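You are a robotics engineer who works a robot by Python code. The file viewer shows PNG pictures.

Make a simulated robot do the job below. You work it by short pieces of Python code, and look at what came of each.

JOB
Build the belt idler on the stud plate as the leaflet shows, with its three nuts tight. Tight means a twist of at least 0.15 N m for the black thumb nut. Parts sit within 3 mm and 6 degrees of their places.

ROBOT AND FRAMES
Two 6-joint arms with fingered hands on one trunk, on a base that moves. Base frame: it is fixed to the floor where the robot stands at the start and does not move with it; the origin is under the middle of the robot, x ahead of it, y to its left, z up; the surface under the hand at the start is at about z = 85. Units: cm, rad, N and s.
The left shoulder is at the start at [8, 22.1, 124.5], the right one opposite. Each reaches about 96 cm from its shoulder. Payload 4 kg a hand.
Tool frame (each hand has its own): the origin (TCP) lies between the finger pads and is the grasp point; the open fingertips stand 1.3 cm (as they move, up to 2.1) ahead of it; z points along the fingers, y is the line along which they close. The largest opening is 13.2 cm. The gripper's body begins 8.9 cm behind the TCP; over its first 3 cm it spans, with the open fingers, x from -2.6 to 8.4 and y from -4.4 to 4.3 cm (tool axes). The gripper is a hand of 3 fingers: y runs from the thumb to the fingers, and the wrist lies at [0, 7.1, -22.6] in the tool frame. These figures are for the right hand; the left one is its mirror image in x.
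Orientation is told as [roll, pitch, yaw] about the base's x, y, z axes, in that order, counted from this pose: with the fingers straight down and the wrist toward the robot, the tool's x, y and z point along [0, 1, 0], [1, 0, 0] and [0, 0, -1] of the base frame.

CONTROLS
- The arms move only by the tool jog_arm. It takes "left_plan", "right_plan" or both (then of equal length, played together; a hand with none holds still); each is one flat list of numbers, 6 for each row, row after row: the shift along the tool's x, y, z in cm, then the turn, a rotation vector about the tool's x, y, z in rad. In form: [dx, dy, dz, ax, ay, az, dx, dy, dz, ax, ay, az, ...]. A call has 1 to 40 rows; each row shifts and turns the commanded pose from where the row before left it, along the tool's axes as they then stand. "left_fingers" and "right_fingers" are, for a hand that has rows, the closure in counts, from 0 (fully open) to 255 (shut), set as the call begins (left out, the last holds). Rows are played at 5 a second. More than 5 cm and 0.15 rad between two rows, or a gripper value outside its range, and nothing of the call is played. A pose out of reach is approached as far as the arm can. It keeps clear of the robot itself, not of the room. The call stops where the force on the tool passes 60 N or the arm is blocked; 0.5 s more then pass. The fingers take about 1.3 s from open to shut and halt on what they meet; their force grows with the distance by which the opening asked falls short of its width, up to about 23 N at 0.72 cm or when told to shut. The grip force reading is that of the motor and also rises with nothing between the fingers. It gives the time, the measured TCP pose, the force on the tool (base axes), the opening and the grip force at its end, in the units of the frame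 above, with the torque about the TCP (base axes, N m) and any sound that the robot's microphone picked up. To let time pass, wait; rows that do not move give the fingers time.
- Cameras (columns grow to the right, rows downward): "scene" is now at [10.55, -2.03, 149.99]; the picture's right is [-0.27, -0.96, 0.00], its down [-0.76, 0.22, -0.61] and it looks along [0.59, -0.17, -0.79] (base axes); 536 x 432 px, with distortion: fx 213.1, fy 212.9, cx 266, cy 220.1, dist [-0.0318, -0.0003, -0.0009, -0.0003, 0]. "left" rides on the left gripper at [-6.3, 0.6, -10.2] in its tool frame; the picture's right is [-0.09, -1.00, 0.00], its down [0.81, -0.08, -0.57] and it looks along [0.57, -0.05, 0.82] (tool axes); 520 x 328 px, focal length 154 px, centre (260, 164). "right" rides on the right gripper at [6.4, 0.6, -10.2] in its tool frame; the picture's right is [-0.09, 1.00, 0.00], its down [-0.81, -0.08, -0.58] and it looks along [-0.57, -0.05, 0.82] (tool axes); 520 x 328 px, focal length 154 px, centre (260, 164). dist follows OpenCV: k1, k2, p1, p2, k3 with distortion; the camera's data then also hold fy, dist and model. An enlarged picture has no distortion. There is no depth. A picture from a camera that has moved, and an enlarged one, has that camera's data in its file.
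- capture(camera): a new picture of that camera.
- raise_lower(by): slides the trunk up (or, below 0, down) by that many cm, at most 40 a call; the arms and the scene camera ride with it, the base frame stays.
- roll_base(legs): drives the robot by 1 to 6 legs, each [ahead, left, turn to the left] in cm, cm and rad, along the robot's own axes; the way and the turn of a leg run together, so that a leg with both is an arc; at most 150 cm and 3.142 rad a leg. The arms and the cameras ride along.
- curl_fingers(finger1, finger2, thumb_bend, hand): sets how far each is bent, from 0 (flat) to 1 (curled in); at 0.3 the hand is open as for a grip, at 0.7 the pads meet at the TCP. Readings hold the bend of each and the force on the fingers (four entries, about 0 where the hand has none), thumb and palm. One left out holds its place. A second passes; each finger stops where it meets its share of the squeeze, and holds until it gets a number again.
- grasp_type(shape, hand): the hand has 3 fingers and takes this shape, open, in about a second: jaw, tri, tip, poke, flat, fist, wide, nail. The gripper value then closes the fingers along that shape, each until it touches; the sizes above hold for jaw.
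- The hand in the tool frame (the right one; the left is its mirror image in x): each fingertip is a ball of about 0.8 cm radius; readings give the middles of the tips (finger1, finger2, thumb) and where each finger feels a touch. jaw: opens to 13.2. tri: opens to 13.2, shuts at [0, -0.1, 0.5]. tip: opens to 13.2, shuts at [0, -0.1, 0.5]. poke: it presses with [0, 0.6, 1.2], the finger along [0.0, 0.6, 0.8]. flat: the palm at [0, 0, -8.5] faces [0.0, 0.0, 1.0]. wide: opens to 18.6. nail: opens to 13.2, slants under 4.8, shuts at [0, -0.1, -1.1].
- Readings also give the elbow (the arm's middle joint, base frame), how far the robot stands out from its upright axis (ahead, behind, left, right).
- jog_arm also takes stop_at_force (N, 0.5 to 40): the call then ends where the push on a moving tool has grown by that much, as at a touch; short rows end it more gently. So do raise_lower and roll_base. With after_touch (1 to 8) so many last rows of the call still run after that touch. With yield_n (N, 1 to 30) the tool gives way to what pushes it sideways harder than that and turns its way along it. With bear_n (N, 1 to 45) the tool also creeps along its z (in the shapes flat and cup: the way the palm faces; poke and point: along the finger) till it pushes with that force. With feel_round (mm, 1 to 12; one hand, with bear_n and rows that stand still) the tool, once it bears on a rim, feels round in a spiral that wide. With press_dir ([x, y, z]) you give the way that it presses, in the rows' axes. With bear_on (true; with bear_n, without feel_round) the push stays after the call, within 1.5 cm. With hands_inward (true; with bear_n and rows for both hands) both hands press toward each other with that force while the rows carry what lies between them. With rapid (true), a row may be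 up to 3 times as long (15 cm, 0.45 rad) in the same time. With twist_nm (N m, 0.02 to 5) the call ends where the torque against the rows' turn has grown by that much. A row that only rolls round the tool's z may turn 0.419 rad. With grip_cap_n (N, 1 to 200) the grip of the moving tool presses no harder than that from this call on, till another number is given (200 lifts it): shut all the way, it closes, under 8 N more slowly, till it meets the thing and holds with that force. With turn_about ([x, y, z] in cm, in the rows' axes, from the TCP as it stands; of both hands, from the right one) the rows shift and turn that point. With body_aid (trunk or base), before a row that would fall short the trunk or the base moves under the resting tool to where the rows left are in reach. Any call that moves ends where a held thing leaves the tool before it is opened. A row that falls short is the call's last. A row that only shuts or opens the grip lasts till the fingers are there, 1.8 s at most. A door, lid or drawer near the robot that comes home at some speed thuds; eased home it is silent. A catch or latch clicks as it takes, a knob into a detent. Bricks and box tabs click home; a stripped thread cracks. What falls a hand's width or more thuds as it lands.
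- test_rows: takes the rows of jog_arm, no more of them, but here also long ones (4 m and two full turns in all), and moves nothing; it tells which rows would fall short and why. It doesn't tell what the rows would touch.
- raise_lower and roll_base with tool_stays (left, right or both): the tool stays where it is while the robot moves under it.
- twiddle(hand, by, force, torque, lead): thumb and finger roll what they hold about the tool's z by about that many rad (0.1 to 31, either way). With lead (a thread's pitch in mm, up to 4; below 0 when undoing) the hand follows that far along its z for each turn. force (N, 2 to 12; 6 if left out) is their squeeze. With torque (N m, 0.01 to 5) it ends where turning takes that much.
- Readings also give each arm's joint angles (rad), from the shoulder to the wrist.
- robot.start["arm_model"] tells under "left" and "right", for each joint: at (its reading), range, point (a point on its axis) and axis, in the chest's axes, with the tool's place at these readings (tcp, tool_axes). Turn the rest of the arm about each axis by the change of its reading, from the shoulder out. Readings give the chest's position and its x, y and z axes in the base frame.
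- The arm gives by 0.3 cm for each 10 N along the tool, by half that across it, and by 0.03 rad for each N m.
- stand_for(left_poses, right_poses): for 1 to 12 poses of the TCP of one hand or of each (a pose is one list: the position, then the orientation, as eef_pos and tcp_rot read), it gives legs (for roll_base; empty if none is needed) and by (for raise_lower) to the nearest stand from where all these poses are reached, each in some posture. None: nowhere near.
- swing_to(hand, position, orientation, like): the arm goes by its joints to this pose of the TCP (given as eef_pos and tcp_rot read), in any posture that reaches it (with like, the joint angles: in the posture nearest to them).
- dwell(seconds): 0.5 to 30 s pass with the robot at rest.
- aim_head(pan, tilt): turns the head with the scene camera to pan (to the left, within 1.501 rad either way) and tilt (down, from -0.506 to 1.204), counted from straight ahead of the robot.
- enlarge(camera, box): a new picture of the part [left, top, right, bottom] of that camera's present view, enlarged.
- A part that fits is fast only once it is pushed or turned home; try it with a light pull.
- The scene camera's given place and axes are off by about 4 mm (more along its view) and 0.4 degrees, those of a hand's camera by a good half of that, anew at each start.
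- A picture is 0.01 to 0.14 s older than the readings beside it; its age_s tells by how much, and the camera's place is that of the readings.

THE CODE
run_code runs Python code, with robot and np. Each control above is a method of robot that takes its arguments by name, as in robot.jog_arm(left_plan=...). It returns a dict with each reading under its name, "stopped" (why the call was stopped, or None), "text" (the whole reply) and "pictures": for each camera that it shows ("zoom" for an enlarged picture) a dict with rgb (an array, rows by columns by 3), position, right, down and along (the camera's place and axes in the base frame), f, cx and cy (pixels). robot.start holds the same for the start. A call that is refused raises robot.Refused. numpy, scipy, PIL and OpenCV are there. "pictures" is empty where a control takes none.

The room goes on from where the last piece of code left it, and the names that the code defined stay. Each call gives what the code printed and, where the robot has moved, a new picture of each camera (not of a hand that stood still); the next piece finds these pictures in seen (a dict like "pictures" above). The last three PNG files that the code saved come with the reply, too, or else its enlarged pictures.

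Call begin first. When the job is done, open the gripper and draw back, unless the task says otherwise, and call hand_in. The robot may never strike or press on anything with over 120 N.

Request:
begin()

```text
The code runs in /workdir/runs/start0.
time: 0.0
left_eef_pos: [28.14, 42.72, 68.43]
left_tcp_rot: [0.373, -0.341, -0.068]
left_wrist_force: [-0.3, 0.6, -0.2]
left_moment: [-0.02, 0.0, 0.0]
left_gripper_width: 13.22
left_finger_force: 0.1
left_shape: jaw
left_bend: [0.3, 0.3, 0.3]
left_finger forces: [0.0, 0.0, 0.1, 0.0, 0.0, 0.0]
left_fingertips: [[-1.19, 7.37, 0.51], [1.21, 7.36, 0.55], [0.03, -7.52, 0.45]]
left_joint angles: [0.579, -0.41, 0.0, 2.154, -0.48, -1.85, -0.564]
left_elbow: [-1.36, 15.93, 88.6]
right_eef_pos: [27.58, -19.68, 130.97]
right_tcp_rot: [0.0, 0.004, 0.001]
right_wrist_force: [-0.4, 0.4, -0.3]
right_moment: [-0.01, 0.0, 0.03]
right_gripper_width: 13.19
right_finger_force: 0.1
right_shape: jaw
right_bend: [0.3, 0.3, 0.3]
right_finger forces: [0.0, 0.0, 0.1, 0.1, 0.0, 0.0]
right_fingertips: [[1.26, 7.38, 0.52], [-1.23, 7.44, 0.47], [-0.06, -7.52, 0.42]]
right_joint angles: [-0.089, 1.379, 0.0, 2.201, -0.065, 2.007, 0.042]
right_elbow: [45.36, -18.69, 121.06]
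trunk travel left (down, up): [-49.7, 34.3]
robot x, y, heading: [0.11, 0.16, -0.002]
stands out: [52.7, 29.0, 44.7, 29.8]
chest position: [0.26, 0.15, 124.44]
chest axes: [[1.0, 0.0, -0.0018], [0.0, 1.0, -0.0002], [0.0018, 0.0002, 1.0]]
head pan, tilt: [-0.276, 0.911]
at 0 s; pictures: scene, right, left
```

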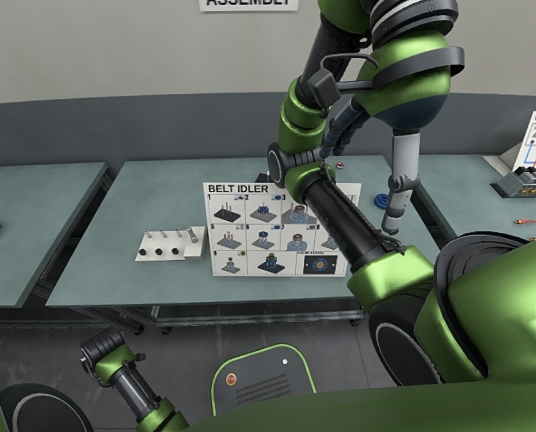

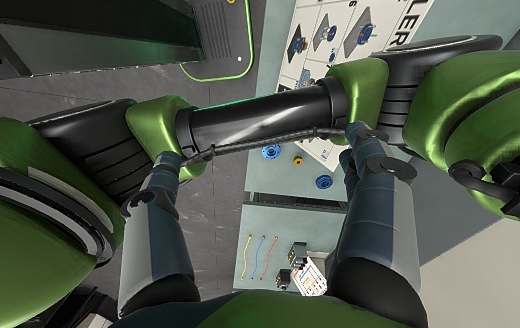

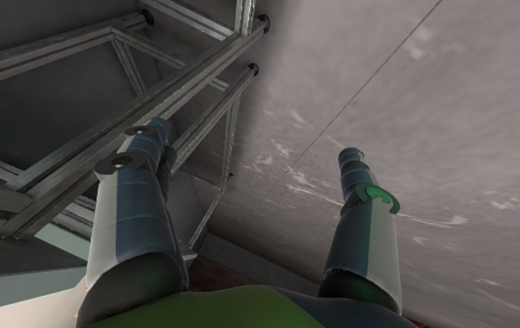

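```python
from PIL import Image
import cv2, json
print(robot.start.keys())
print(robot.start['arm_model'])
def save(p,name):
    Image.fromarray(np.asarray(p['rgb']).astype(np.uint8)).save(name)
r=robot.enlarge(camera='scene',box=[195,175,365,285]); save(r['pictures']['zoom'],'a.png'); print(r['text'])
r=robot.enlarge(camera='scene',box=[125,210,215,275]); save(r['pictures']['zoom'],'b.png')
print({k:(v if k!='rgb' else v.shape) for k,v in r['pictures']['zoom'].items()})
```

```text
dict_keys(['stopped', 'text', 'time', 'left_eef_pos', 'left_tcp_rot', 'left_wrist_force', 'left_moment', 'left_gripper_width', 'left_finger_force', 'left_shape', 'left_bend', 'left_finger forces', 'left_fingertips', 'left_joint angles', 'left_elbow', 'right_eef_pos', 'right_tcp_rot', 'right_wrist_force', 'right_moment', 'right_gripper_width', 'right_finger_force', 'right_shape', 'right_bend', 'right_finger forces', 'right_fingertips', 'right_joint angles', 'right_elbow', 'trunk travel left (down, up)', 'robot x, y, heading', 'stands out', 'chest position', 'chest axes', 'head pan, tilt', 'pictures', 'arm_model'])
{'left': {'at': [0.57893, -0.40998, 0.0, 2.15339, -0.47979, -1.85057, -0.56461], 'range': [[-1.8675, 1.8675], [-1.15192, 2.16421], [0.0, 0.0], [0.03491, 2.56563], [-2.86234, 2.86234], [-2.00713, 2.00713], [-3.00197, 3.00197]], 'point': [[7.76, 22.06, 10.39], [7.78, 22.06, 0.03], [4.04, 19.61, -10.29], [-1.75, 15.79, -35.89], [7.82, 22.05, -37.73], [26.99, 34.59, -33.7], [24.56, 36.71, -39.91]], 'axis': [[-0.0018, -0.0002, 1.0], [0.5472, -0.837, 0.0008], [0.0, 0.0, 0.0], [0.5472, -0.837, 0.0008], [-0.8243, -0.539, -0.1734], [0.5526, -0.699, -0.4539], [0.3463, -0.3028, 0.8879]], 'slides': [False, False, False, False, False, False, False], 'tcp': [27.93, 42.77, -55.86], 'tool_axes': [[-0.0613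, 0.9372, 0.3435], [0.9397, -0.0619, 0.3364], [0.3365, 0.3434, -0.8769]]}, 'right': {'at': [-0.08971, 1.37811, 0.0, 2.20034, -0.06405, 2.00695, 0.04171], 'range': [[-1.8675, 1.8675], [-1.15192, 2.16421], [0.0, 0.0], [0.03491, 2.56563], [-2.86234, 2.86234], [-2.00713, 2.00713], [-3.00197, 3.00197]], 'point': [[7.76, -22.11, 10.38], [7.78, -22.11, 0.02], [18.78, -21.12, -2.11], [45.16, -18.74, -3.36], [43.95, -18.85, 8.16], [34.12, -19.74, 29.21], [29.62, -19.73, 23.84]], 'axis': [[0.0018, 0.0002, -1.0], [0.0897, -0.996, 0.0], [0.0, 0.0, 0.0], [0.0897, -0.996, 0.0], [-0.423, -0.0381, 0.9053], [0.0318, -0.9991, -0.0272], [-0.6421, 0.0004, -0.7666]], 'slides': [False, False, False, False, False, False, False], 'tcp': [27.07, -19.73, 6.64], 'tool_axes': [[0.0001, 1.0, 0.0005], [1.0, -0.0001, 0.0009], [0.0009, 0.0005, -1.0]]}}
3.12 times; it has an f, cx and cy of its own
{'position': array([ 10.55,  -2.03, 149.99]), 'right': array([-2.723e-01, -9.622e-01,  7.000e-04]), 'down': array([-0.7614,  0.2151, -0.6116]), 'along': array([ 0.5883, -0.1671, -0.7912]), 'f': 1237.6, 'cx': 832.7, 'cy': 83.8, 'age_s': 0.026, 'rgb': (434, 536, 3)}
at 0 s; pictures: a.png, b.png
```

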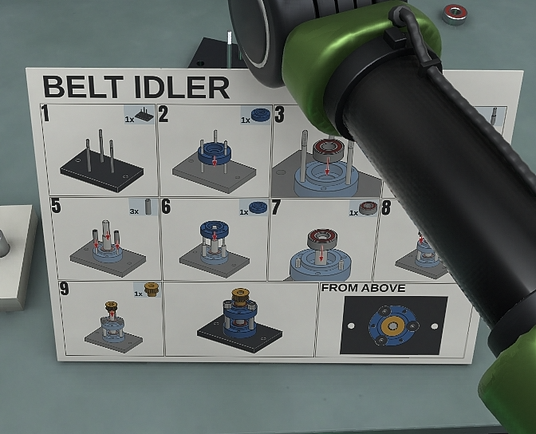

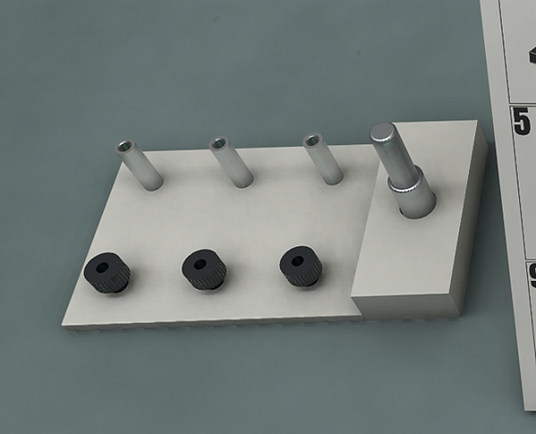

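```python
from scipy.spatial.transform import Rotation as Rot
R0=np.array([[0,1,0],[1,0,0],[0,0,-1.]]).T
def rpy2R(r): return Rot.from_euler('xyz',r).as_matrix()@R0
def R2rpy(R): return Rot.from_matrix(R@R0.T).as_euler('xyz')
last=robot.start
def upd(r):
    global last
    if 'right_eef_pos' in r: last=r
    return r
def pose(h,r=None):
    r=r or last
    return np.array(r[h+'_eef_pos'],float), rpy2R(r[h+'_tcp_rot'])
def rows_between(p0,Ra,p1,Rb,step=4.0,astep=0.12,n=None):
    d=np.array(p1,float)-p0
    rv=Rot.from_matrix(Ra.T@Rb).as_rotvec()
    if n is None: n=int(max(1,np.ceil(np.linalg.norm(d)/step),np.ceil(np.linalg.norm(rv)/astep)))
    rows=[];R=Ra.copy()
    for i in range(n):
        rows.append(list(R.T@d/n)+list(rv/n))
        R=R@Rot.from_rotvec(rv/n).as_matrix()
    return rows
def flat(rows): return [float(x) for r in rows for x in r]
def brief(r,h):
    print(h,'t',r['time'],'pos',r[h+'_eef_pos'],'rot',r[h+'_tcp_rot'],'F',r[h+'_wrist_force'],'M',r[h+'_moment'],'w',r[h+'_gripper_width'],'gf',r[h+'_finger_force'],'stopped:',r['stopped'])
p,R=pose('right')
rows=rows_between(p,R,[28,-55,128],R)
print(robot.test_rows(right_plan=flat(rows))['text'])
for tgt in ([55,-15,100],[60,-15,95],[50,-30,90],[50,10,92]):
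    print(tgt,robot.test_rows(right_plan=flat(rows_between(p,R,tgt,R)))['text'])
```

```text
right hand would fall short: row 2, 3, 4, 5, 6, 7, 8, 9 (row 2: joint 5 at its end (1 is at the shoulder); short by 2.9 cm and 0.0 rad; no clear posture reaches the last pose from here; it does with the base 21.2 cm ahead and -21.2 to the left and the trunk moved by -15.0; with body_aid the robot looks for a place from which the rows are in reach)
right fingertips at the last pose, as now bent (base frame): [[35.2, -53.8, 127.6], [35.2, -56.2, 127.6], [20.3, -55.0, 127.7]]
[55, -15, 100] right hand would fall short: row 1, 2, 3, 4, 5, 6, 7, 8, 9, 10, 11 (row 1: joint 5 at its end (1 is at the shoulder); short by 3.7 cm and 0.0 rad; no clear posture reaches the last pose from here; it does with the base 30.0 cm ahead and 0.0 to the left and the trunk moved by -30.0; with body_aid the robot looks for a place from which the rows are in reach)
right fingertips at the last pose, as now bent (base frame): [[62.3, -13.9, 99.6], [62.3, -16.3, 99.6], [47.4, -15.1, 99.7]]
[60, -15, 95] right hand would fall short: row 1, 2, 3, 4, 5, 6, 7, 8, 9, 10, 11, 12, 13 (row 1: joint 5 at its end (1 is at the shoulder); short by 3.6 cm and 0.0 rad; no clear posture reaches the last pose from here; it does with the base 31.8 cm ahead and -31.8 to the left and the trunk moved by 30.0; with body_aid the robot looks for a place from which the rows are in reach)
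right fingertips at the last pose, as now bent (base frame): [[67.4, -13.8, 94.6], [67.4, -16.2, 94.6], [52.5, -15.0, 94.7]]
[50, -30, 90] right hand would fall short: row 1, 2, 3, 4, 5, 6, 7, 8, 9, 10, 11, 12 (row 1: joint 5 at its end (1 is at the shoulder); short by 3.7 cm and 0.0 rad; no clear posture reaches the last pose from here; it does with the base 21.2 cm ahead and 21.2 to the left and the trunk moved by 30.0; with body_aid the robot looks for a place from which the rows are in reach)
right fingertips at the last pose, as now bent (base frame): [[57.3, -28.8, 89.6], [57.3, -31.2, 89.6], [42.4, -30.0, 89.7]]
[50, 10, 92] right hand would fall short: row 1, 2, 3, 4, 5, 6, 7, 8, 9, 10, 11, 12, 13, 14 (row 1: joint 5 at its end (1 is at the shoulder); short by 3.6 cm and 0.0 rad; the last pose is in reach with the trunk moved by 30.0 cm; with body_aid the robot looks for a place from which the rows are in reach)
right fingertips at the last pose, as now bent (base frame): [[57.3, 11.2, 91.6], [57.3, 8.8, 91.6], [42.4, 10.0, 91.7]]
at 0 s; pictures: scene
```

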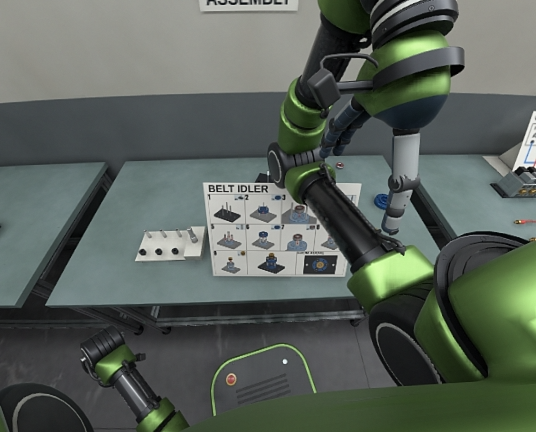

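```python
from scipy.optimize import least_squares
AM=robot.start['arm_model']
def fk(h,q,full=False):
    m=AM[h]; R=np.eye(3); t=np.zeros(3); pts=[]
    for i in range(7):
        a=np.array(m['axis'][i]); p=np.array(m['point'][i])
        pts.append(R@p+t)
        if np.linalg.norm(a)<0.5: continue
        Ri=Rot.from_rotvec(a/np.linalg.norm(a)*(q[i]-m['at'][i])).as_matrix()
        ti=p-Ri@p
        t=R@ti+t; R=R@Ri
    P=R@np.array(m['tcp'])+t; RR=R@np.array(m['tool_axes']).T
    return (P,RR,np.array(pts)) if full else (P,RR)
def chest(r=None):
    r=r or last
    return np.array(r['chest position'],float), np.array(r['chest axes'],float).T
idx=[0,1,3,4,5,6]
def ik(h,p,R,q0=None,ch=None,tries=12,seed=0):
    c,C=ch or chest()
    pl=C.T@(np.array(p,float)-c); Rl=C.T@R
    rg=np.array(AM[h]['range'])[idx]
    rs=np.random.RandomState(seed); sols=[]
    def f(x):
        q=np.zeros(7); q[idx]=x
        P,RR=fk(h,q)
        return np.r_[(P-pl)/20,Rot.from_matrix(RR.T@Rl).as_rotvec()]
    for k in range(tries):
        x0=np.clip(np.array(q0)[idx],rg[:,0]+1e-4,rg[:,1]-1e-4) if (q0 is not None and k==0) else rs.uniform(rg[:,0],rg[:,1])
        s=least_squares(f,x0,bounds=(rg[:,0],rg[:,1]),max_nfev=40)
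        if s.cost<1e-6:
            q=np.zeros(7); q[idx]=s.x
            if not any(np.abs(q-o).max()<0.05 for o in sols): sols.append(q)
    return sols
np.set_printoptions(precision=3,suppress=True,linewidth=160)
import time
t0=time.time()
for yaw in [0,1.57,2.36,3.14,-2.36,-1.57]:
    print(yaw,ik('right',[55,-15,90],rpy2R([0,0,yaw]),tries=6))
print(time.time()-t0)
def ray(pic,u,v):
    if 'dist' in pic and pic['dist'] is not None:
        K=np.array([[pic['f'],0,pic['cx']],[0,pic.get('fy',pic['f']),pic['cy']],[0,0,1.]])
        x,y=cv2.undistortPoints(np.array([[[u,v]]],float),K,np.array(pic['dist'],float))[0,0]
    else:
        x=(u-pic['cx'])/pic['f']; y=(v-pic['cy'])/pic['f']
    d=np.array(pic['along'])+x*np.array(pic['right'])+y*np.array(pic['down'])
    return np.array(pic['position'],float),d/np.linalg.norm(d)
def onz(pic,u,v,z):
    o,d=ray(pic,u,v); return o+d*(z-o[2])/d[2]
sc=robot.start['pictures']['scene']
print({k:v for k,v in sc.items() if k!='rgb'})
for n,(u,v) in dict(tl=(47,305),tfar=(125,161),tfr=(383,155),leafbl=(213,276),leafbr=(346,277),leaftl=(203,183),leaftr=(361,183),tray=(135,262),tray2=(205,227),blue=(381,201),bear=(340,166),plate=(260,178)).items():
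    print(n,onz(sc,u,v,85))
```

```text
0 []
1.57 []
2.36 [array([-0.277,  0.366,  0.   ,  2.   ,  2.507,  1.903,  0.702]), array([-0.277,  0.366,  0.   ,  2.001, -0.635, -1.904, -2.44 ])]
3.14 []
-2.36 [array([-0.047,  0.332,  0.   ,  2.055,  0.459, -1.805,  2.65 ]), array([-0.047,  0.332,  0.   ,  2.055, -2.683,  1.804, -0.491])]
-1.57 []
2.7939114570617676
{'position': array([ 10.55,  -2.03, 149.99]), 'right': array([-0.272, -0.962,  0.001]), 'down': array([-0.761,  0.215, -0.612]), 'along': array([ 0.588, -0.167, -0.791]), 'f': 213.1, 'cx': 266.0, 'cy': 220.1, 'fy': 212.9, 'dist': array([-0.032, -0.   , -0.001, -0.   ,  0.   ]), 'model': 'radial', 'age_s': 0.026}
tl [45.441 57.248 85.   ]
tfar [113.982  41.954  85.   ]
tfr [ 83.184 -85.085  85.   ]
leafbl [41.614  6.839 85.   ]
leafbr [ 29.595 -34.205  85.   ]
leaftl [86.7   5.63 85.  ]
leaftr [ 67.54  -62.587  85.   ]
tray [53.626 31.781 85.   ]
tray2 [61.948  7.263 85.   ]
blue [ 55.49  -64.855  85.   ]
bear [ 80.956 -59.176  85.   ]
plate [ 82.954 -19.733  85.   ]
at 0 s; pictures: none, as the robot has not moved
```

```python
r=upd(robot.raise_lower(by=33)); print(r['text'])
```

```text
time: 4.6
left_eef_pos: [28.11, 42.7, 101.45]
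left_tcp_rot: [0.371, -0.338, -0.065]
left_wrist_force: [-0.9, -0.6, 0.1]
left_moment: [-0.03, 0.01, 0.0]
left_gripper_width: 13.22
left_finger_force: 0.1
left_shape: jaw
left_bend: [0.3, 0.3, 0.3]
left_finger forces: [0.0, 0.0, 0.1, 0.1, 0.1, 0.1]
left_fingertips: [[-1.19, 7.37, 0.51], [1.21, 7.36, 0.55], [0.03, -7.52, 0.45]]
left_joint angles: [0.581, -0.41, 0.0, 2.152, -0.48, -1.85, -0.565]
left_elbow: [-1.6, 15.65, 121.81]
right_eef_pos: [27.61, -19.69, 163.86]
right_tcp_rot: [0.0, 0.004, 0.001]
right_wrist_force: [0.4, -1.4, -0.4]
right_moment: [0.0, -0.05, -0.01]
right_gripper_width: 13.19
right_finger_force: 0.0
right_shape: jaw
right_bend: [0.3, 0.3, 0.3]
right_finger forces: [0.1, 0.1, 0.1, 0.0, 0.1, 0.1]
right_fingertips: [[1.26, 7.38, 0.52], [-1.23, 7.44, 0.47], [-0.06, -7.52, 0.42]]
right_joint angles: [-0.091, 1.375, 0.0, 2.201, -0.065, 2.007, 0.042]
right_elbow: [45.37, -18.98, 153.72]
trunk travel left (down, up): [-82.7, 1.3]
robot x, y, heading: [0.11, 0.16, -0.002]
stands out: [52.8, 29.0, 44.7, 29.8]
chest position: [0.18, -0.03, 157.31]
chest axes: [[1.0, 0.0, -0.0019], [0.0, 1.0, -0.0002], [0.0019, 0.0002, 1.0]]
head pan, tilt: [-0.276, 0.911]
at 5 s; pictures: scene, right, left
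```

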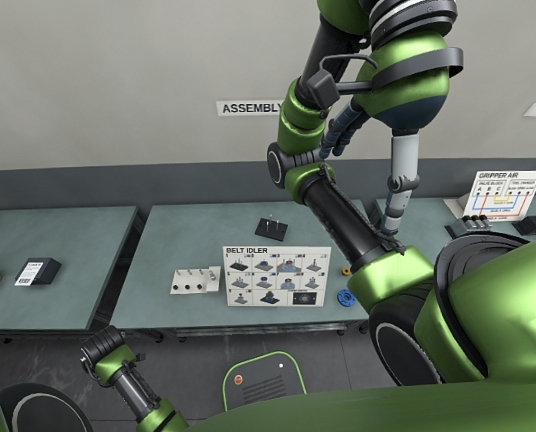

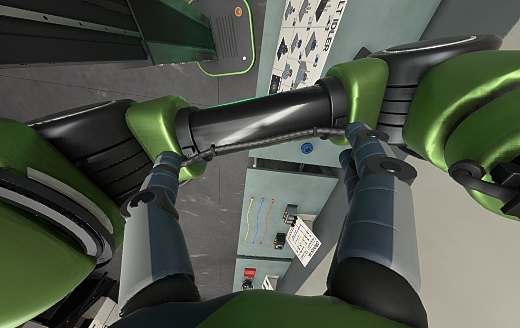

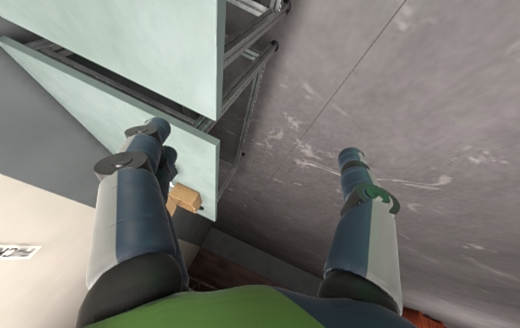

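```python
def zoom(cam,box,name=None):
    r=robot.enlarge(camera=cam,box=[float(b) for b in box]); p=r['pictures']['zoom']
    if name: save(p,name)
    return p
z1=zoom('scene',[218,240,335,310],'a.png')
z2=zoom('scene',[240,200,305,250],'b.png')
z3=zoom('scene',[310,245,380,315],'c.png')
for yaw in [2.0,2.6,3.14,-2.6,-2.0]:
    print(yaw,ik('right',[40,-55,125],rpy2R([0,0,yaw]),tries=5))
```

```text
2.0 [array([ 0.738,  0.318,  0.   ,  2.163, -0.263, -1.815, -2.89 ])]
2.6 [array([ 0.844,  0.314,  0.   ,  2.17 ,  0.198, -1.804,  2.953])]
3.14 [array([ 0.921,  0.357,  0.   ,  2.098,  0.576, -1.924,  2.575]), array([ 0.921,  0.357,  0.   ,  2.098, -2.566,  1.923, -0.567])]
-2.6 []
-2.0 []
at 5 s; pictures: a.png, b.png, c.png
```

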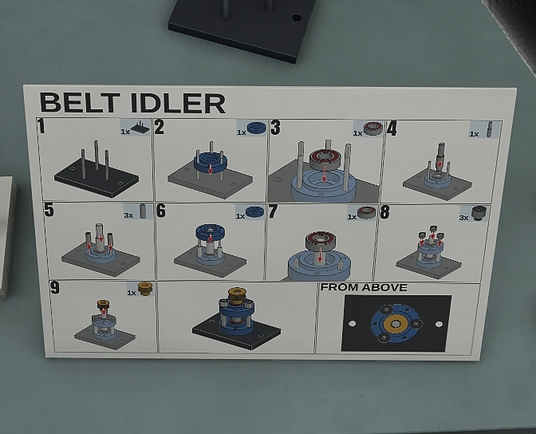

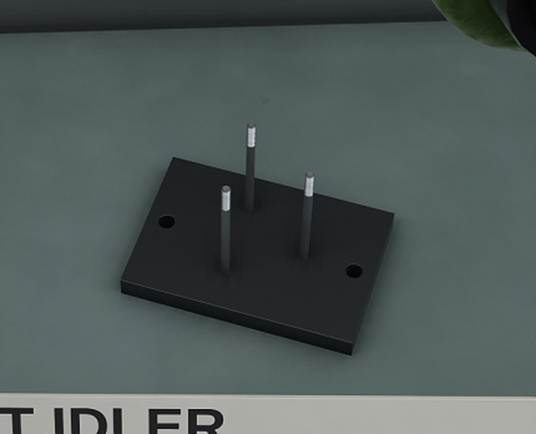

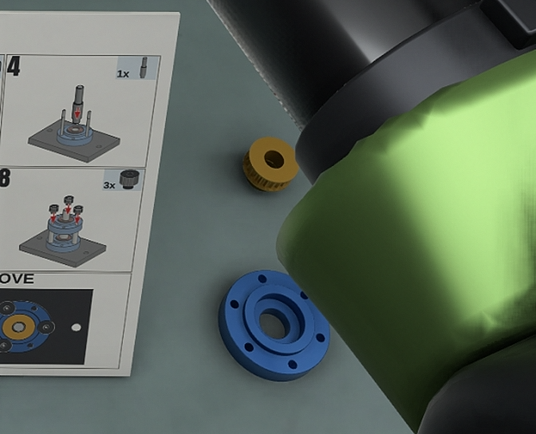

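```python
for tgt,rp in [([45,-65,135],[0,0,2.0]),([40,-70,135],[0,0,1.6]),([35,-70,130],[0,0,2.0])]:
    print(tgt,rp,ik('right',tgt,rpy2R(rp),tries=8))
```

```text
[45, -65, 135] [0, 0, 2.0] [array([ 0.819,  0.715,  0.   ,  1.826, -0.214, -1.863, -2.953])]
[40, -70, 135] [0, 0, 1.6] [array([0.908, 0.747, 0.   , 1.754, 2.731, 1.88 , 0.381]), array([ 0.908,  0.748,  0.   ,  1.754, -0.411, -1.881, -2.761])]
[35, -70, 130] [0, 0, 2.0] []
at 5 s; pictures: none, as the robot has not moved
```

```python
try:
    r=upd(robot.swing_to(hand='right',position=[40,-68,135],orientation=[0,0,1.8],like=[0.9,0.74,0,1.76,2.8,1.88,0.3])); print(r['text'])
except robot.Refused as e: print(e)
```

```text
time: 9.5
left_eef_pos: [28.19, 42.69, 101.56]
left_tcp_rot: [0.373, -0.338, -0.067]
left_wrist_force: [-0.1, 0.8, 0.1]
left_moment: [0.03, -0.01, 0.0]
left_gripper_width: 13.22
left_finger_force: 0.1
left_shape: jaw
left_bend: [0.3, 0.3, 0.3]
left_finger forces: [0.1, 0.0, 0.1, 0.0, 0.0, 0.0]
left_fingertips: [[-1.19, 7.37, 0.51], [1.21, 7.36, 0.55], [0.03, -7.52, 0.45]]
left_joint angles: [0.579, -0.408, 0.0, 2.154, -0.48, -1.854, -0.565]
left_elbow: [-1.6, 15.65, 121.81]
right_eef_pos: [40.07, -67.95, 135.0]
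right_tcp_rot: [0.0, 0.0, 1.799]
right_wrist_force: [0.6, -0.2, 0.6]
right_moment: [-0.05, -0.01, 0.0]
right_gripper_width: 13.19
right_finger_force: 0.1
right_shape: jaw
right_bend: [0.3, 0.3, 0.3]
right_finger forces: [0.0, 0.1, 0.0, 0.0, 0.0, 0.0]
right_fingertips: [[1.26, 7.38, 0.52], [-1.23, 7.44, 0.47], [-0.06, -7.52, 0.42]]
right_joint angles: [0.909, 0.702, 0.0, 1.855, 2.852, 1.888, 0.246]
right_elbow: [24.44, -43.3, 131.22]
trunk travel left (down, up): [-82.7, 1.3]
robot x, y, heading: [0.11, 0.16, -0.002]
stands out: [44.7, 29.0, 44.6, 76.6]
chest position: [0.33, -0.13, 157.46]
chest axes: [[1.0, 0.0, -0.0014], [0.0, 1.0, 0.0012], [0.0014, -0.0012, 1.0]]
head pan, tilt: [-0.276, 0.911]
at 9 s; pictures: scene, right
```

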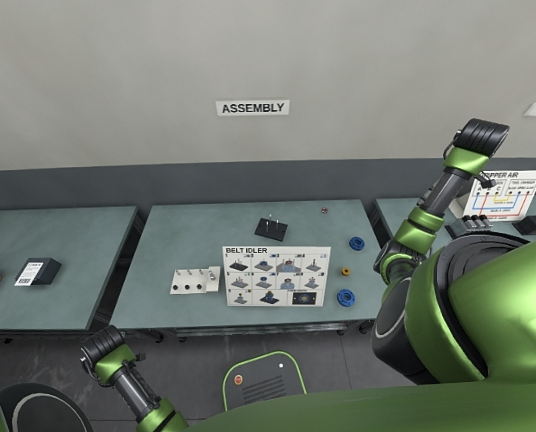

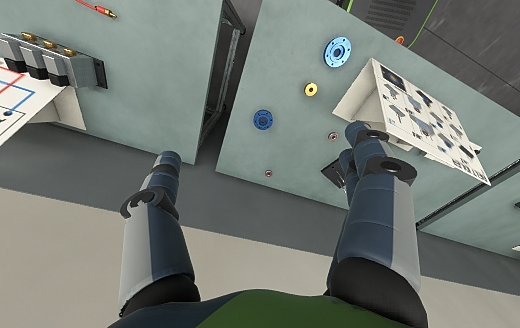

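```python
scA=seen['scene']; rA=seen['right']
zA1=zoom('scene',[310,195,380,265],'a.png')
zA2=zoom('scene',[320,255,375,315],'b.png')
zA3=zoom('right',[240,25,400,195],'c.png')
for n,(u,v) in dict(h1=(346,298),h2=(357,243),pul=(346,271),b1=(324,211),plate=(271,229)).items(): print(n,onz(scA,u,v,86))
for n,(u,v) in dict(h1=(337,51),h2=(263,120),pul=(311,89),b1=(269,174),b2=(334,137)).items(): print(n,onz(rA,u,v,86))
```

```text
h1 [ 29.964 -45.259  86.   ]
h2 [ 54.501 -65.162  86.   ]
pul [ 41.752 -51.631  86.   ]
b1 [ 79.832 -57.757  86.   ]
plate [ 75.882 -23.597  86.   ]
h1 [ 29.184 -45.711  86.   ]
h2 [ 53.712 -65.137  86.   ]
pul [ 40.567 -50.195  86.   ]
b1 [ 79.897 -58.287  86.   ]
b2 [ 56.784 -34.869  86.   ]
at 9 s; pictures: a.png, b.png, c.png
```

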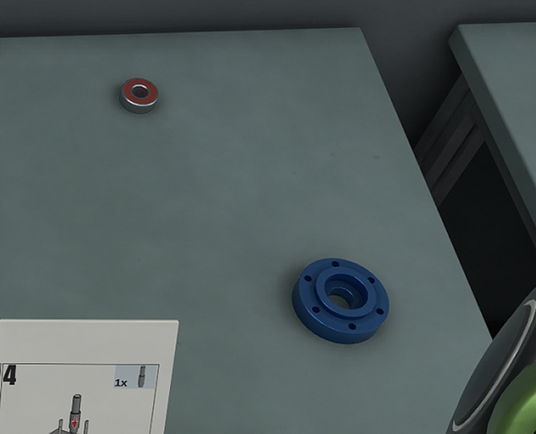

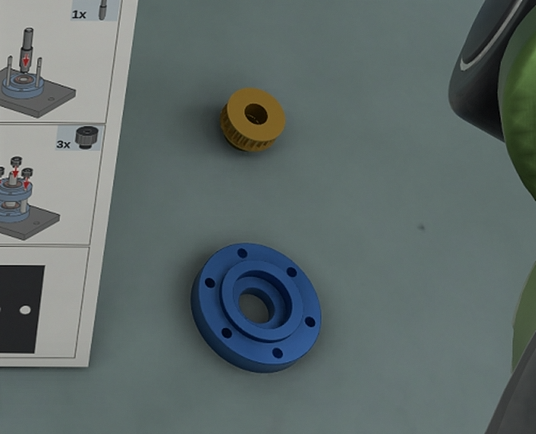

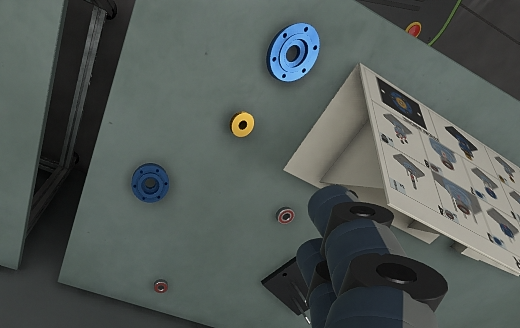

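```python
r=upd(robot.raise_lower(by=-30)); brief(r,'right')
sc=r['pictures']['scene'] if r['pictures'] else robot.capture(camera='scene')['pictures']['scene']
def tile(ims,name,cols=2):
    h=max(i.shape[0] for i in ims); w=max(i.shape[1] for i in ims)
    rows=(len(ims)+cols-1)//cols
    out=np.zeros((h*rows,w*cols,3),np.uint8)
    for k,i in enumerate(ims):
        out[(k//cols)*h:(k//cols)*h+i.shape[0],(k%cols)*w:(k%cols)*w+i.shape[1]]=i
    Image.fromarray(out).save(name)
def proj(pic,P):
    d=np.array(P,float)-pic['position']
    x=d@pic['right']/(d@pic['along']); y=d@pic['down']/(d@pic['along'])
    if pic.get('dist') is not None:
        k1,k2,p1,p2,k3=pic['dist']; r2=x*x+y*y; s=1+k1*r2+k2*r2*r2+k3*r2**3
        x,y=x*s+2*p1*x*y+p2*(r2+2*x*x), y*s+p1*(r2+2*y*y)+2*p2*x*y
    return np.array([pic['cx']+pic['f']*x,pic['cy']+pic.get('fy',pic['f'])*y])
ims=[zoom('scene',b)['rgb'] for b in ([205,195,285,260],[275,195,355,260],[205,225,285,290],[275,225,355,290])]
tile(ims,'a.png')
```

```text
right t 13.9 pos [39.98, -68.04, 105.01] rot [-0.002, 0.002, 1.799] F [0.6, -0.6, -0.6] M [-0.03, -0.01, 0.02] w 13.19 gf 0.0 stopped: None
at 14 s; pictures: scene, right, left, a.png
```

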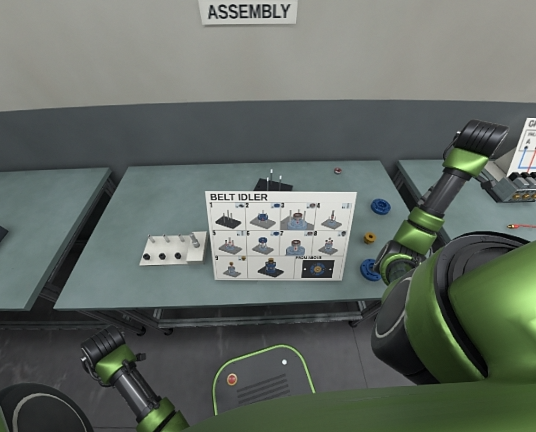

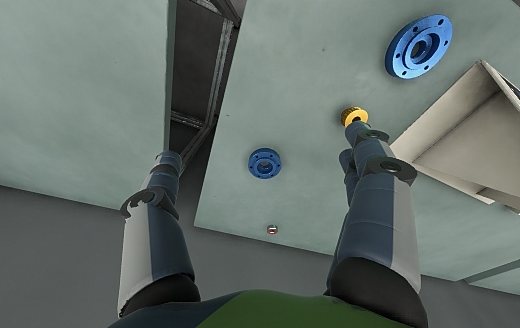

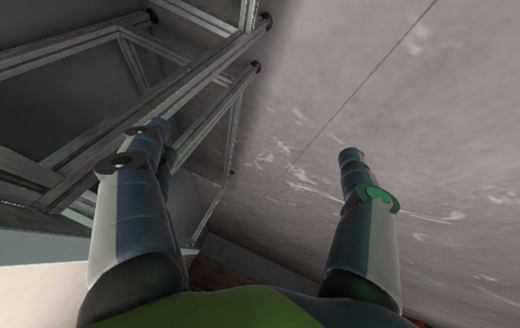

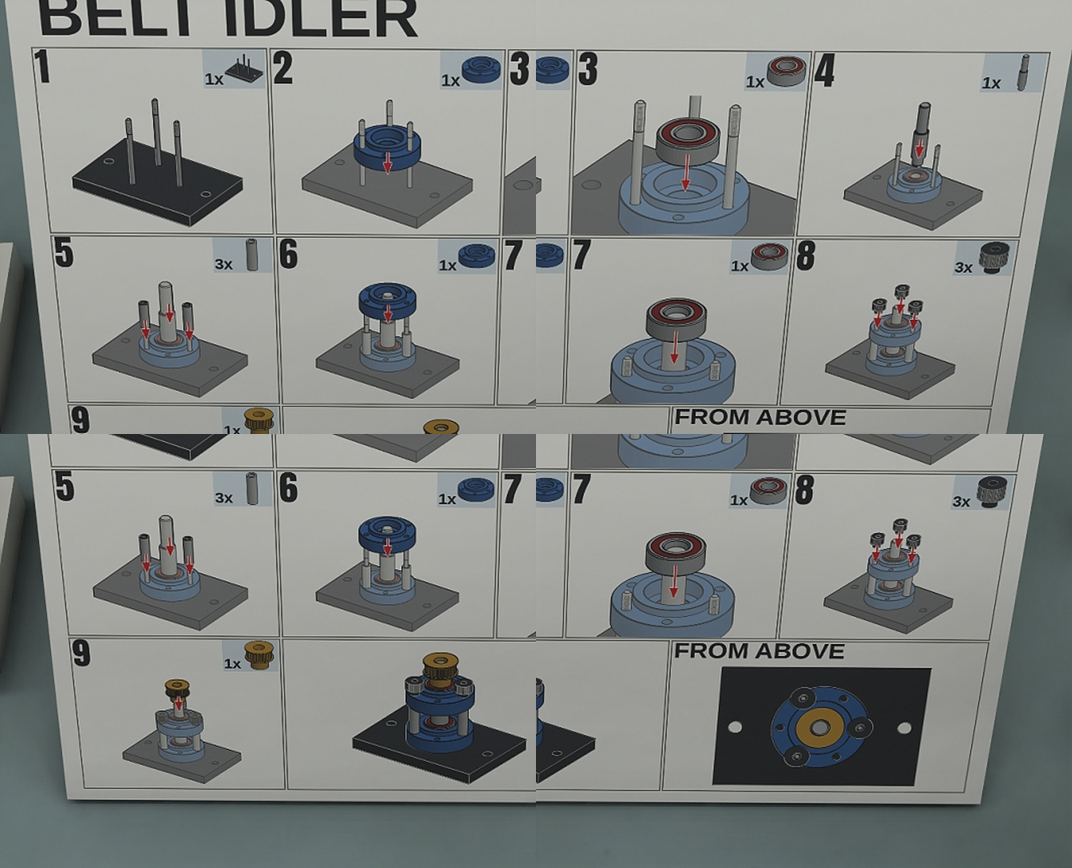

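```python
scB=seen['scene']; rB=seen['right']; lB=seen['left']
zb=zoom('scene',[120,280,400,420],'a.png')
zr=zoom('right',[370,30,520,230],'b.png')
zc=zoom('scene',[240,245,305,295],'c.png')
```

```text
at 14 s; pictures: a.png, b.png, c.png
```

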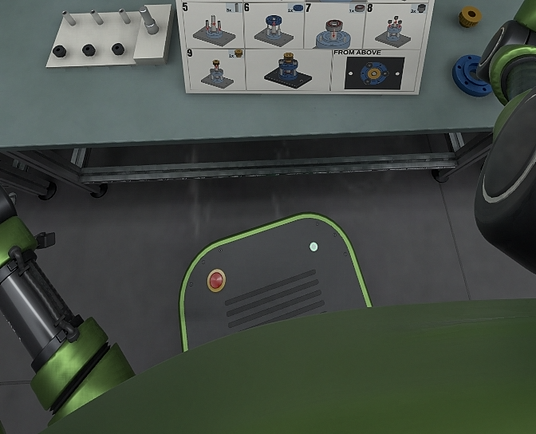

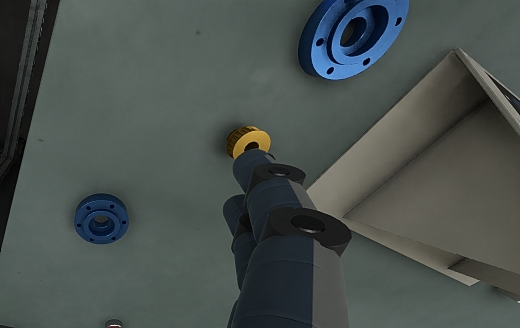

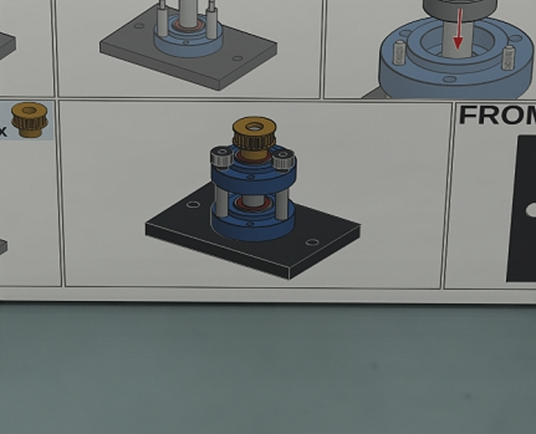

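```python
def tri(obs):
    A=np.zeros((3,3)); b=np.zeros(3); rays=[]
    for pic,u,v in obs:
        o,d=ray(pic,u,v); M=np.eye(3)-np.outer(d,d); A+=M; b+=M@o; rays.append((o,M))
    P=np.linalg.solve(A,b)
    return P,[round(float(np.linalg.norm(M@(P-o))),3) for o,M in rays]
s0=robot.start['pictures']['scene']
TH=-0.237
def toT(P,th=None):
    th=TH if th is None else th
    c,s=np.cos(th),np.sin(th); return np.array([c*P[0]+s*P[1],-s*P[0]+c*P[1],P[2]])
print('red',tri([(s0,231.5,379),(scA,238.5,380)]))
for z in (20,25,30):
    print(z,[onz(zb,u,v,z)[:2] for u,v in [(181,310),(190,262),(215,243),(260,227),(305,213),(335,222),(352,250),(370,305)]])
print('casters',[toT(onz(zb,u,v,3)) for u,v in [(98,191),(440,176)]])
print('bar',[toT(onz(zb,u,v,12)) for u,v in [(110,183),(430,167)]])
print('front edge',[toT(onz(zb,u,v,85)) for u,v in [(5,147),(250,139),(490,130)]])
for n,o in dict(tr=[(scA,331,247),(scB,356.5,192),(rA,489,184)],tl=[(scA,222.5,246),(scB,205,191)],br=[(scA,323,306),(scB,343,281),(rA,372,58),(rB,482,59)],tr2=[(scA,331,247),(scB,356.5,192)],bl=[(scA,227,306),(scB,214,279.5)]).items():
    P,e=tri(o); print(n,P,toT(P),e)
print('stand',[toT(onz(zA3,u,v,85)) for u,v in [(284,170),(360,63)]],[toT(onz(zr,u,v,85)) for u,v in [(306,194),(470,286),(343,217)]])
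print('plate',[toT(onz(z2,u,v,85)) for u,v in [(121,292),(352,355)]])
```

```text
red (array([15.706, 13.58 , 24.321]), [0.099, 0.099])
20 [array([12.261, 24.287]), array([21.882, 20.609]), array([24.355, 13.124]), array([24.629, -0.206]), array([ 24.423, -13.959]), array([ 19.836, -21.733]), array([ 12.145, -23.944]), array([ -0.331, -23.934])]
25 [array([12.195, 23.291]), array([21.454, 19.751]), array([23.834, 12.548]), array([24.099, -0.282]), array([ 23.9  , -13.518]), array([ 19.485, -21.001]), array([ 12.083, -23.129]), array([  0.075, -23.119])]
30 [array([12.128, 22.296]), array([21.027, 18.894]), array([23.314, 11.971]), array([23.568, -0.358]), array([ 23.377, -13.078]), array([ 19.135, -20.269]), array([ 12.021, -22.314]), array([  0.481, -22.304])]
casters [array([38.475, 62.222,  3.   ]), array([ 38.563, -57.456,   3.   ])]
bar [array([39.038, 55.144, 12.   ]), array([ 39.764, -51.439,  12.   ])]
front edge [array([30.592, 45.624, 85.   ]), array([30.287,  4.594, 85.   ]), array([ 30.174, -36.616,  85.   ])]
tr [ 40.337 -31.187 123.316] [ 46.532 -20.845 123.316] [1.912, 4.556, 5.916]
tl [ 56.236   2.501 111.239] [ 54.077  15.635 111.239] [0.05, 0.05]
br [ 29.419 -33.936  85.559] [ 36.564 -26.08   85.559] [0.332, 0.067, 0.126, 0.255]
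tr2 [ 44.251 -37.973 111.32 ] [ 51.93  -26.522 111.32 ] [0.039, 0.039]
bl [41.165  6.875 86.357] [38.4   16.347 86.357] [0.05, 0.05]
stand [array([ 55.539, -26.674,  85.   ]), array([ 36.308, -25.779,  85.   ])] [array([ 54.028, -26.221,  85.   ]), array([57.465, 15.842, 85.   ]), array([ 54.937, -18.206,  85.   ])]
plate [array([76.87 ,  4.133, 85.   ]), array([ 71.331, -10.936,  85.   ])]
at 14 s; pictures: none, as the robot has not moved
```

```python
TH=-0.242
def fromT(P):
    c,s=np.cos(TH),np.sin(TH); return np.array([c*P[0]-s*P[1],s*P[0]+c*P[1],P[2]])
def Rz(a): return Rot.from_euler('z',a).as_matrix()
def RT(yaw): return rpy2R([0,0,yaw+TH])
LTL=np.array([56.24,2.5,111.3]);LTR=np.array([44.25,-37.97,111.3]);LBL=np.array([41.2,6.9,85.]);LBR=np.array([29.4,-33.9,85.])
LP=np.array([(LTL*(1-s)+LTR*s)*t+(LBL*(1-s)+LBR*s)*(1-t) for s in np.linspace(0,1,43) for t in np.linspace(0,1,21)])
def segd(P,a,b):
    d=b-a; t=np.clip((P-a)@d/(d@d),0,1); return np.linalg.norm(P-a-t[:,None]*d,axis=1).min()
def clear(h,q,ch=None):
    c,C=ch or chest()
    P,R,pts=fk(h,q,True); pts=pts@C.T+c; P=C@P+c; R=C@R
    sx=1 if h=='right' else -1
    return dict(up=segd(LP,pts[1],pts[3]),fore=min(segd(LP,pts[3],pts[5]),segd(LP,pts[4],pts[5])),hand=segd(LP,pts[5],P-R[:,2]*10),fing=segd(LP,P-R[:,2]*10,P),cam=segd(LP,P+R@[6.4*sx,0,-10.2],P-R[:,2]*12))
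def chestT(a,l,hd,z): return fromT([a,l,z]),Rz(hd+TH)
def ik1(h,p,R,ch=None,q0=None):
    s=[]
    for g in ([q0] if q0 is not None else [])+[[0,0.0,0,0.7,0,-1.2,0],[0,0.0,0,0.7,0.7,-1.2,1.5],[0,0,0,0.7,-0.7,-1.2,-1.5],[0,0,0,0.7,0.7,-1.2,-1.5],[0,0,0,0.7,-0.7,-1.2,1.5]]:
        s=ik(h,p,R,q0=g,ch=ch,tries=1)
        if s and (q0 is not None or s[0][5]<0): return s[0]
    return None
for (a,l,hd) in [(10,-5,0),(10,15,0),(7,5,0.5)]:
  for z in (150,157):
    for yaw in (0,0.8,1.57,2.3,-0.8,-1.57,-2.3):
        ch=chestT(a,l,hd,z); q=ik1('right',fromT([79,-5,88.5]),RT(yaw),ch)
        if q is not None: print((a,l,hd,z),yaw,q,{k:round(v,1) for k,v in clear('right',q,ch).items()})
```

```text
(10, -5, 0, 150) -2.3 [-0.289  0.695  0.     0.609  0.516 -0.754  2.309] {'up': np.float64(15.2), 'fore': np.float64(5.7), 'hand': np.float64(21.5), 'fing': np.float64(28.9), 'cam': np.float64(28.1)}
(10, 15, 0, 150) 2.3 [-0.13   0.589  0.     0.797 -0.657 -1.052 -1.934] {'up': np.float64(15.0), 'fore': np.float64(3.6), 'hand': np.float64(21.0), 'fing': np.float64(28.9), 'cam': np.float64(24.8)}
(10, 15, 0, 150) -2.3 [ 0.056  0.572  0.     0.826  0.631 -1.018  2.01 ] {'up': np.float64(14.9), 'fore': np.float64(3.4), 'hand': np.float64(21.5), 'fing': np.float64(28.9), 'cam': np.float64(28.1)}
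(7, 5, 0.5, 150) 0.8 [ 0.322  0.83   0.     0.348 -0.392 -1.764 -0.581] {'up': np.float64(16.3), 'fore': np.float64(12.9), 'hand': np.float64(28.8), 'fing': np.float64(28.9), 'cam': np.float64(24.6)}
(7, 5, 0.5, 150) 1.57 [ 0.271  0.548  0.     0.868 -0.677 -1.599 -1.297] {'up': np.float64(10.8), 'fore': np.float64(4.8), 'hand': np.float64(25.6), 'fing': np.float64(28.9), 'cam': np.float64(23.2)}
(7, 5, 0.5, 150) 2.3 [ 0.285  0.367  0.     1.157 -0.641 -1.213 -1.95 ] {'up': np.float64(12.8), 'fore': np.float64(0.8), 'hand': np.float64(21.0), 'fing': np.float64(28.9), 'cam': np.float64(24.8)}
(7, 5, 0.5, 150) -0.8 [ 0.491  0.732  0.     0.539  0.494 -1.771  0.784] {'up': np.float64(13.4), 'fore': np.float64(11.1), 'hand': np.float64(28.9), 'fing': np.float64(28.9), 'cam': np.float64(28.1)}
(7, 5, 0.5, 150) -1.57 [ 0.527  0.491  0.     0.962  0.699 -1.5    1.476] {'up': np.float64(10.4), 'fore': np.float64(4.0), 'hand': np.float64(26.3), 'fing': np.float64(28.9), 'cam': np.float64(28.1)}
(7, 5, 0.5, 150) -2.3 [ 0.493  0.33   0.     1.212  0.563 -1.101  2.161] {'up': np.float64(13.1), 'fore': np.float64(0.4), 'hand': np.float64(21.5), 'fing': np.float64(28.9), 'cam': np.float64(28.1)}
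(7, 5, 0.5, 157) 2.3 [ 0.285  0.441  0.     0.83  -0.72  -1.015 -1.773] {'up': np.float64(16.5), 'fore': np.float64(6.2), 'hand': np.float64(21.0), 'fing': np.float64(28.9), 'cam': np.float64(24.8)}
(7, 5, 0.5, 157) -1.57 [ 0.527  0.634  0.     0.494  0.742 -1.254  1.257] {'up': np.float64(18.1), 'fore': np.float64(11.0), 'hand': np.float64(26.3), 'fing': np.float64(28.9), 'cam': np.float64(28.1)}
(7, 5, 0.5, 157) -2.3 [ 0.493  0.394  0.     0.904  0.652 -0.901  1.996] {'up': np.float64(16.3), 'fore': np.float64(5.5), 'hand': np.float64(21.5), 'fing': np.float64(28.9), 'cam': np.float64(28.1)}
at 14 s; pictures: none, as the robot has not moved
```

```python
r=upd(robot.raise_lower(by=30))
def base_to(a,l,hd,**kw):
    x,y,h=last['robot x, y, heading']
    P=fromT([a,l,0]); d=Rz(-h)@(P-np.array([x,y,0])); turn=hd+TH-h
    legs=[]
    if np.hypot(d[0],d[1])>0.3: legs.append([float(d[0]),float(d[1]),0.0])
    if abs(turn)>0.01: legs.append([0.0,0.0,float(turn)])
    r=upd(robot.roll_base(legs=legs,**kw))
    x,y,h=r['robot x, y, heading']; print('base',toT([x,y,0])[:2],h-TH,r['stopped']); return r
r=base_to(2.5,-5,0.9)
r=upd(robot.aim_head(pan=-0.9,tilt=0.95)); print(r['text'])
```

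```text
base [ 2.659 -5.266] 0.905 None
time: 23.0
left_eef_pos: [-2.9, 45.17, 101.54]
left_tcp_rot: [0.374, -0.34, 0.597]
left_wrist_force: [0.8, -0.6, -0.4]
left_moment: [0.01, 0.0, -0.01]
left_gripper_width: 13.22
left_finger_force: 0.1
left_shape: jaw
left_bend: [0.3, 0.3, 0.3]
left_finger forces: [0.1, 0.0, 0.0, 0.0, 0.0, 0.0]
left_fingertips: [[-1.19, 7.37, 0.51], [1.21, 7.36, 0.55], [0.03, -7.52, 0.45]]
left_joint angles: [0.579, -0.408, 0.0, 2.154, -0.48, -1.854, -0.567]
left_elbow: [-9.57, 5.78, 121.31]
right_eef_pos: [74.4, -34.85, 135.07]
right_tcp_rot: [0.003, -0.002, 2.462]
right_wrist_force: [-0.3, -0.5, 0.3]
right_moment: [-0.02, -0.01, -0.02]
right_gripper_width: 13.19
right_finger_force: 0.0
right_shape: jaw
right_bend: [0.3, 0.3, 0.3]
right_finger forces: [0.0, 0.0, 0.0, 0.1, 0.0, 0.0]
right_fingertips: [[1.26, 7.38, 0.52], [-1.23, 7.44, 0.47], [-0.06, -7.52, 0.42]]
right_joint angles: [0.909, 0.705, 0.0, 1.85, 2.854, 1.894, 0.246]
right_elbow: [47.62, -24.91, 131.4]
trunk travel left (down, up): [-82.7, 1.3]
robot x, y, heading: [1.32, -5.75, 0.663]
stands out: [44.8, 29.0, 44.6, 76.6]
chest position: [1.47, -5.8, 157.3]
chest axes: [[0.788, 0.6156, -0.0014], [-0.6156, 0.788, 0.0011], [0.0018, 0.0, 1.0]]
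head pan, tilt: [-0.899, 0.951]
at 23 s; pictures: scene, right, left
```

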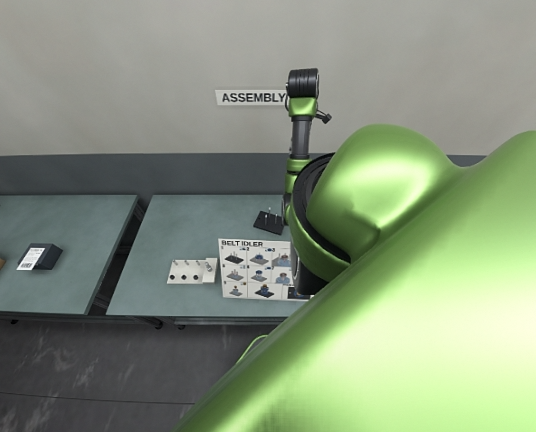

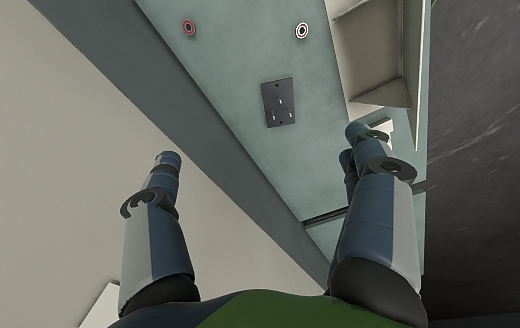

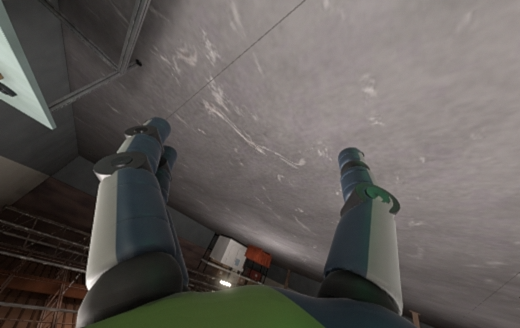

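```python
def rodr(a,t):
    K=np.array([[0,-a[2],a[1]],[a[2],0,-a[0]],[-a[1],a[0],0]]); return np.eye(3)+np.sin(t)*K+(1-np.cos(t))*K@K
MD={}
for h in ('left','right'):
    m=AM[h]; ax=np.array(m['axis'],float); n=np.linalg.norm(ax,axis=1); n[n<.5]=1
    U,_,Vt=np.linalg.svd(np.array(m['tool_axes']).T)
    MD[h]=dict(ax=ax/n[:,None],pt=np.array(m['point'],float),at=np.array(m['at']),tcp=np.array(m['tcp']),R=U@Vt,rg=np.array(m['range']))
def fkj(h,q):
    m=MD[h]; R=np.eye(3); t=np.zeros(3); pts=[]; axs=[]
    for i in range(7):
        p=m['pt'][i]; pts.append(R@p+t); axs.append(R@m['ax'][i])
        if i==2: continue
        Ri=rodr(m['ax'][i],q[i]-m['at'][i]); t=R@(p-Ri@p)+t; R=R@Ri
    P=R@m['tcp']+t; pts=np.array(pts); axs=np.array(axs)
    J=np.r_[np.cross(axs[idx],P-pts[idx]).T/20,axs[idx].T]
    return P,R@m['R'],pts,J
def fk(h,q,full=False):
    P,R,pts,J=fkj(h,q); return (P,R,pts) if full else (P,R)
def ikn(h,p,R,q0,ch=None,it=40):
    c,C=ch or chest(); pl=C.T@(np.array(p,float)-c); Rl=C.T@R; q=np.array(q0,float); rg=MD[h]['rg']
    for k in range(it):
        P,RR,pts,J=fkj(h,q); e=np.r_[(pl-P)/20,cv2.Rodrigues(Rl@RR.T)[0].ravel()]
        if np.abs(e).max()<2e-4: return q,True
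        d=np.linalg.solve(J.T@J+1e-4*np.eye(6),J.T@e); d*=min(1,0.4/np.abs(d).max())
        q[idx]+=d; q=np.clip(q,rg[:,0],rg[:,1])
    return q,False
def ikany(h,p,R,ch=None):
    for g in [[0,0.3,0,0.9,0,-1.2,0],[0,0.3,0,0.9,0.7,-1.2,1.5],[0,0.3,0,0.9,-0.7,-1.2,-1.5],[0,0.3,0,1.5,0.5,-1.2,2.5],[0,0.3,0,1.5,-0.5,-1.2,-2.5]]:
        q,ok=ikn(h,p,R,g,ch)
        if ok and q[5]<0: return q
    return None
def cl(h,q,ch=None): return {k:round(float(v),1) for k,v in clear(h,q,ch).items()}
for P,yaw in [((60,-40,130),2.4),((60,-40,130),-2.4),((65,-40,125),-2.0),((75,-20,120),-2.0),((75,-20,120),-1.57),((79,-5,110),-1.57),((79,-5,100),-1.57),((79,-5,95),-1.57),((79,-5,88.5),-1.57),((79,-5,88.5),1.57),((79,-5,95),0),((79,-5,100),0)]:
    q=ikany('right',fromT(P),RT(yaw)); print(P,yaw,q,cl('right',q) if q is not None else '')
r=upd(robot.aim_head(pan=-0.35,tilt=0.95))
```

```text
(60, -40, 130) 2.4 None 
(60, -40, 130) -2.4 None 
(65, -40, 125) -2.0 None 
(75, -20, 120) -2.0 [ 1.187  0.441  0.     1.778  0.76  -1.968  2.114] {'up': 16.3, 'fore': 16.3, 'hand': 29.4, 'fing': 24.2, 'cam': 30.7}
(75, -20, 120) -1.57 None 
(79, -5, 110) -1.57 [ 0.892  0.469  0.     1.418  0.72  -1.803  1.787] {'up': 16.0, 'fore': 14.7, 'hand': 27.3, 'fing': 25.9, 'cam': 28.0}
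(79, -5, 100) -1.57 [ 0.892  0.45   0.     1.157  0.697 -1.59   1.603] {'up': 16.0, 'fore': 10.9, 'hand': 26.0, 'fing': 26.0, 'cam': 25.9}
(79, -5, 95) -1.57 [ 0.892  0.478  0.     0.965  0.702 -1.464  1.497] {'up': 16.1, 'fore': 9.8, 'hand': 26.1, 'fing': 26.7, 'cam': 26.3}
(79, -5, 88.5) -1.57 [ 0.893  0.603  0.     0.547  0.745 -1.244  1.299] {'up': 17.6, 'fore': 10.6, 'hand': 26.3, 'fing': 28.9, 'cam': 28.1}
(79, -5, 88.5) 1.57 None 
(79, -5, 95) 0 None 
(79, -5, 100) 0 None
at 24 s; pictures: scene
```

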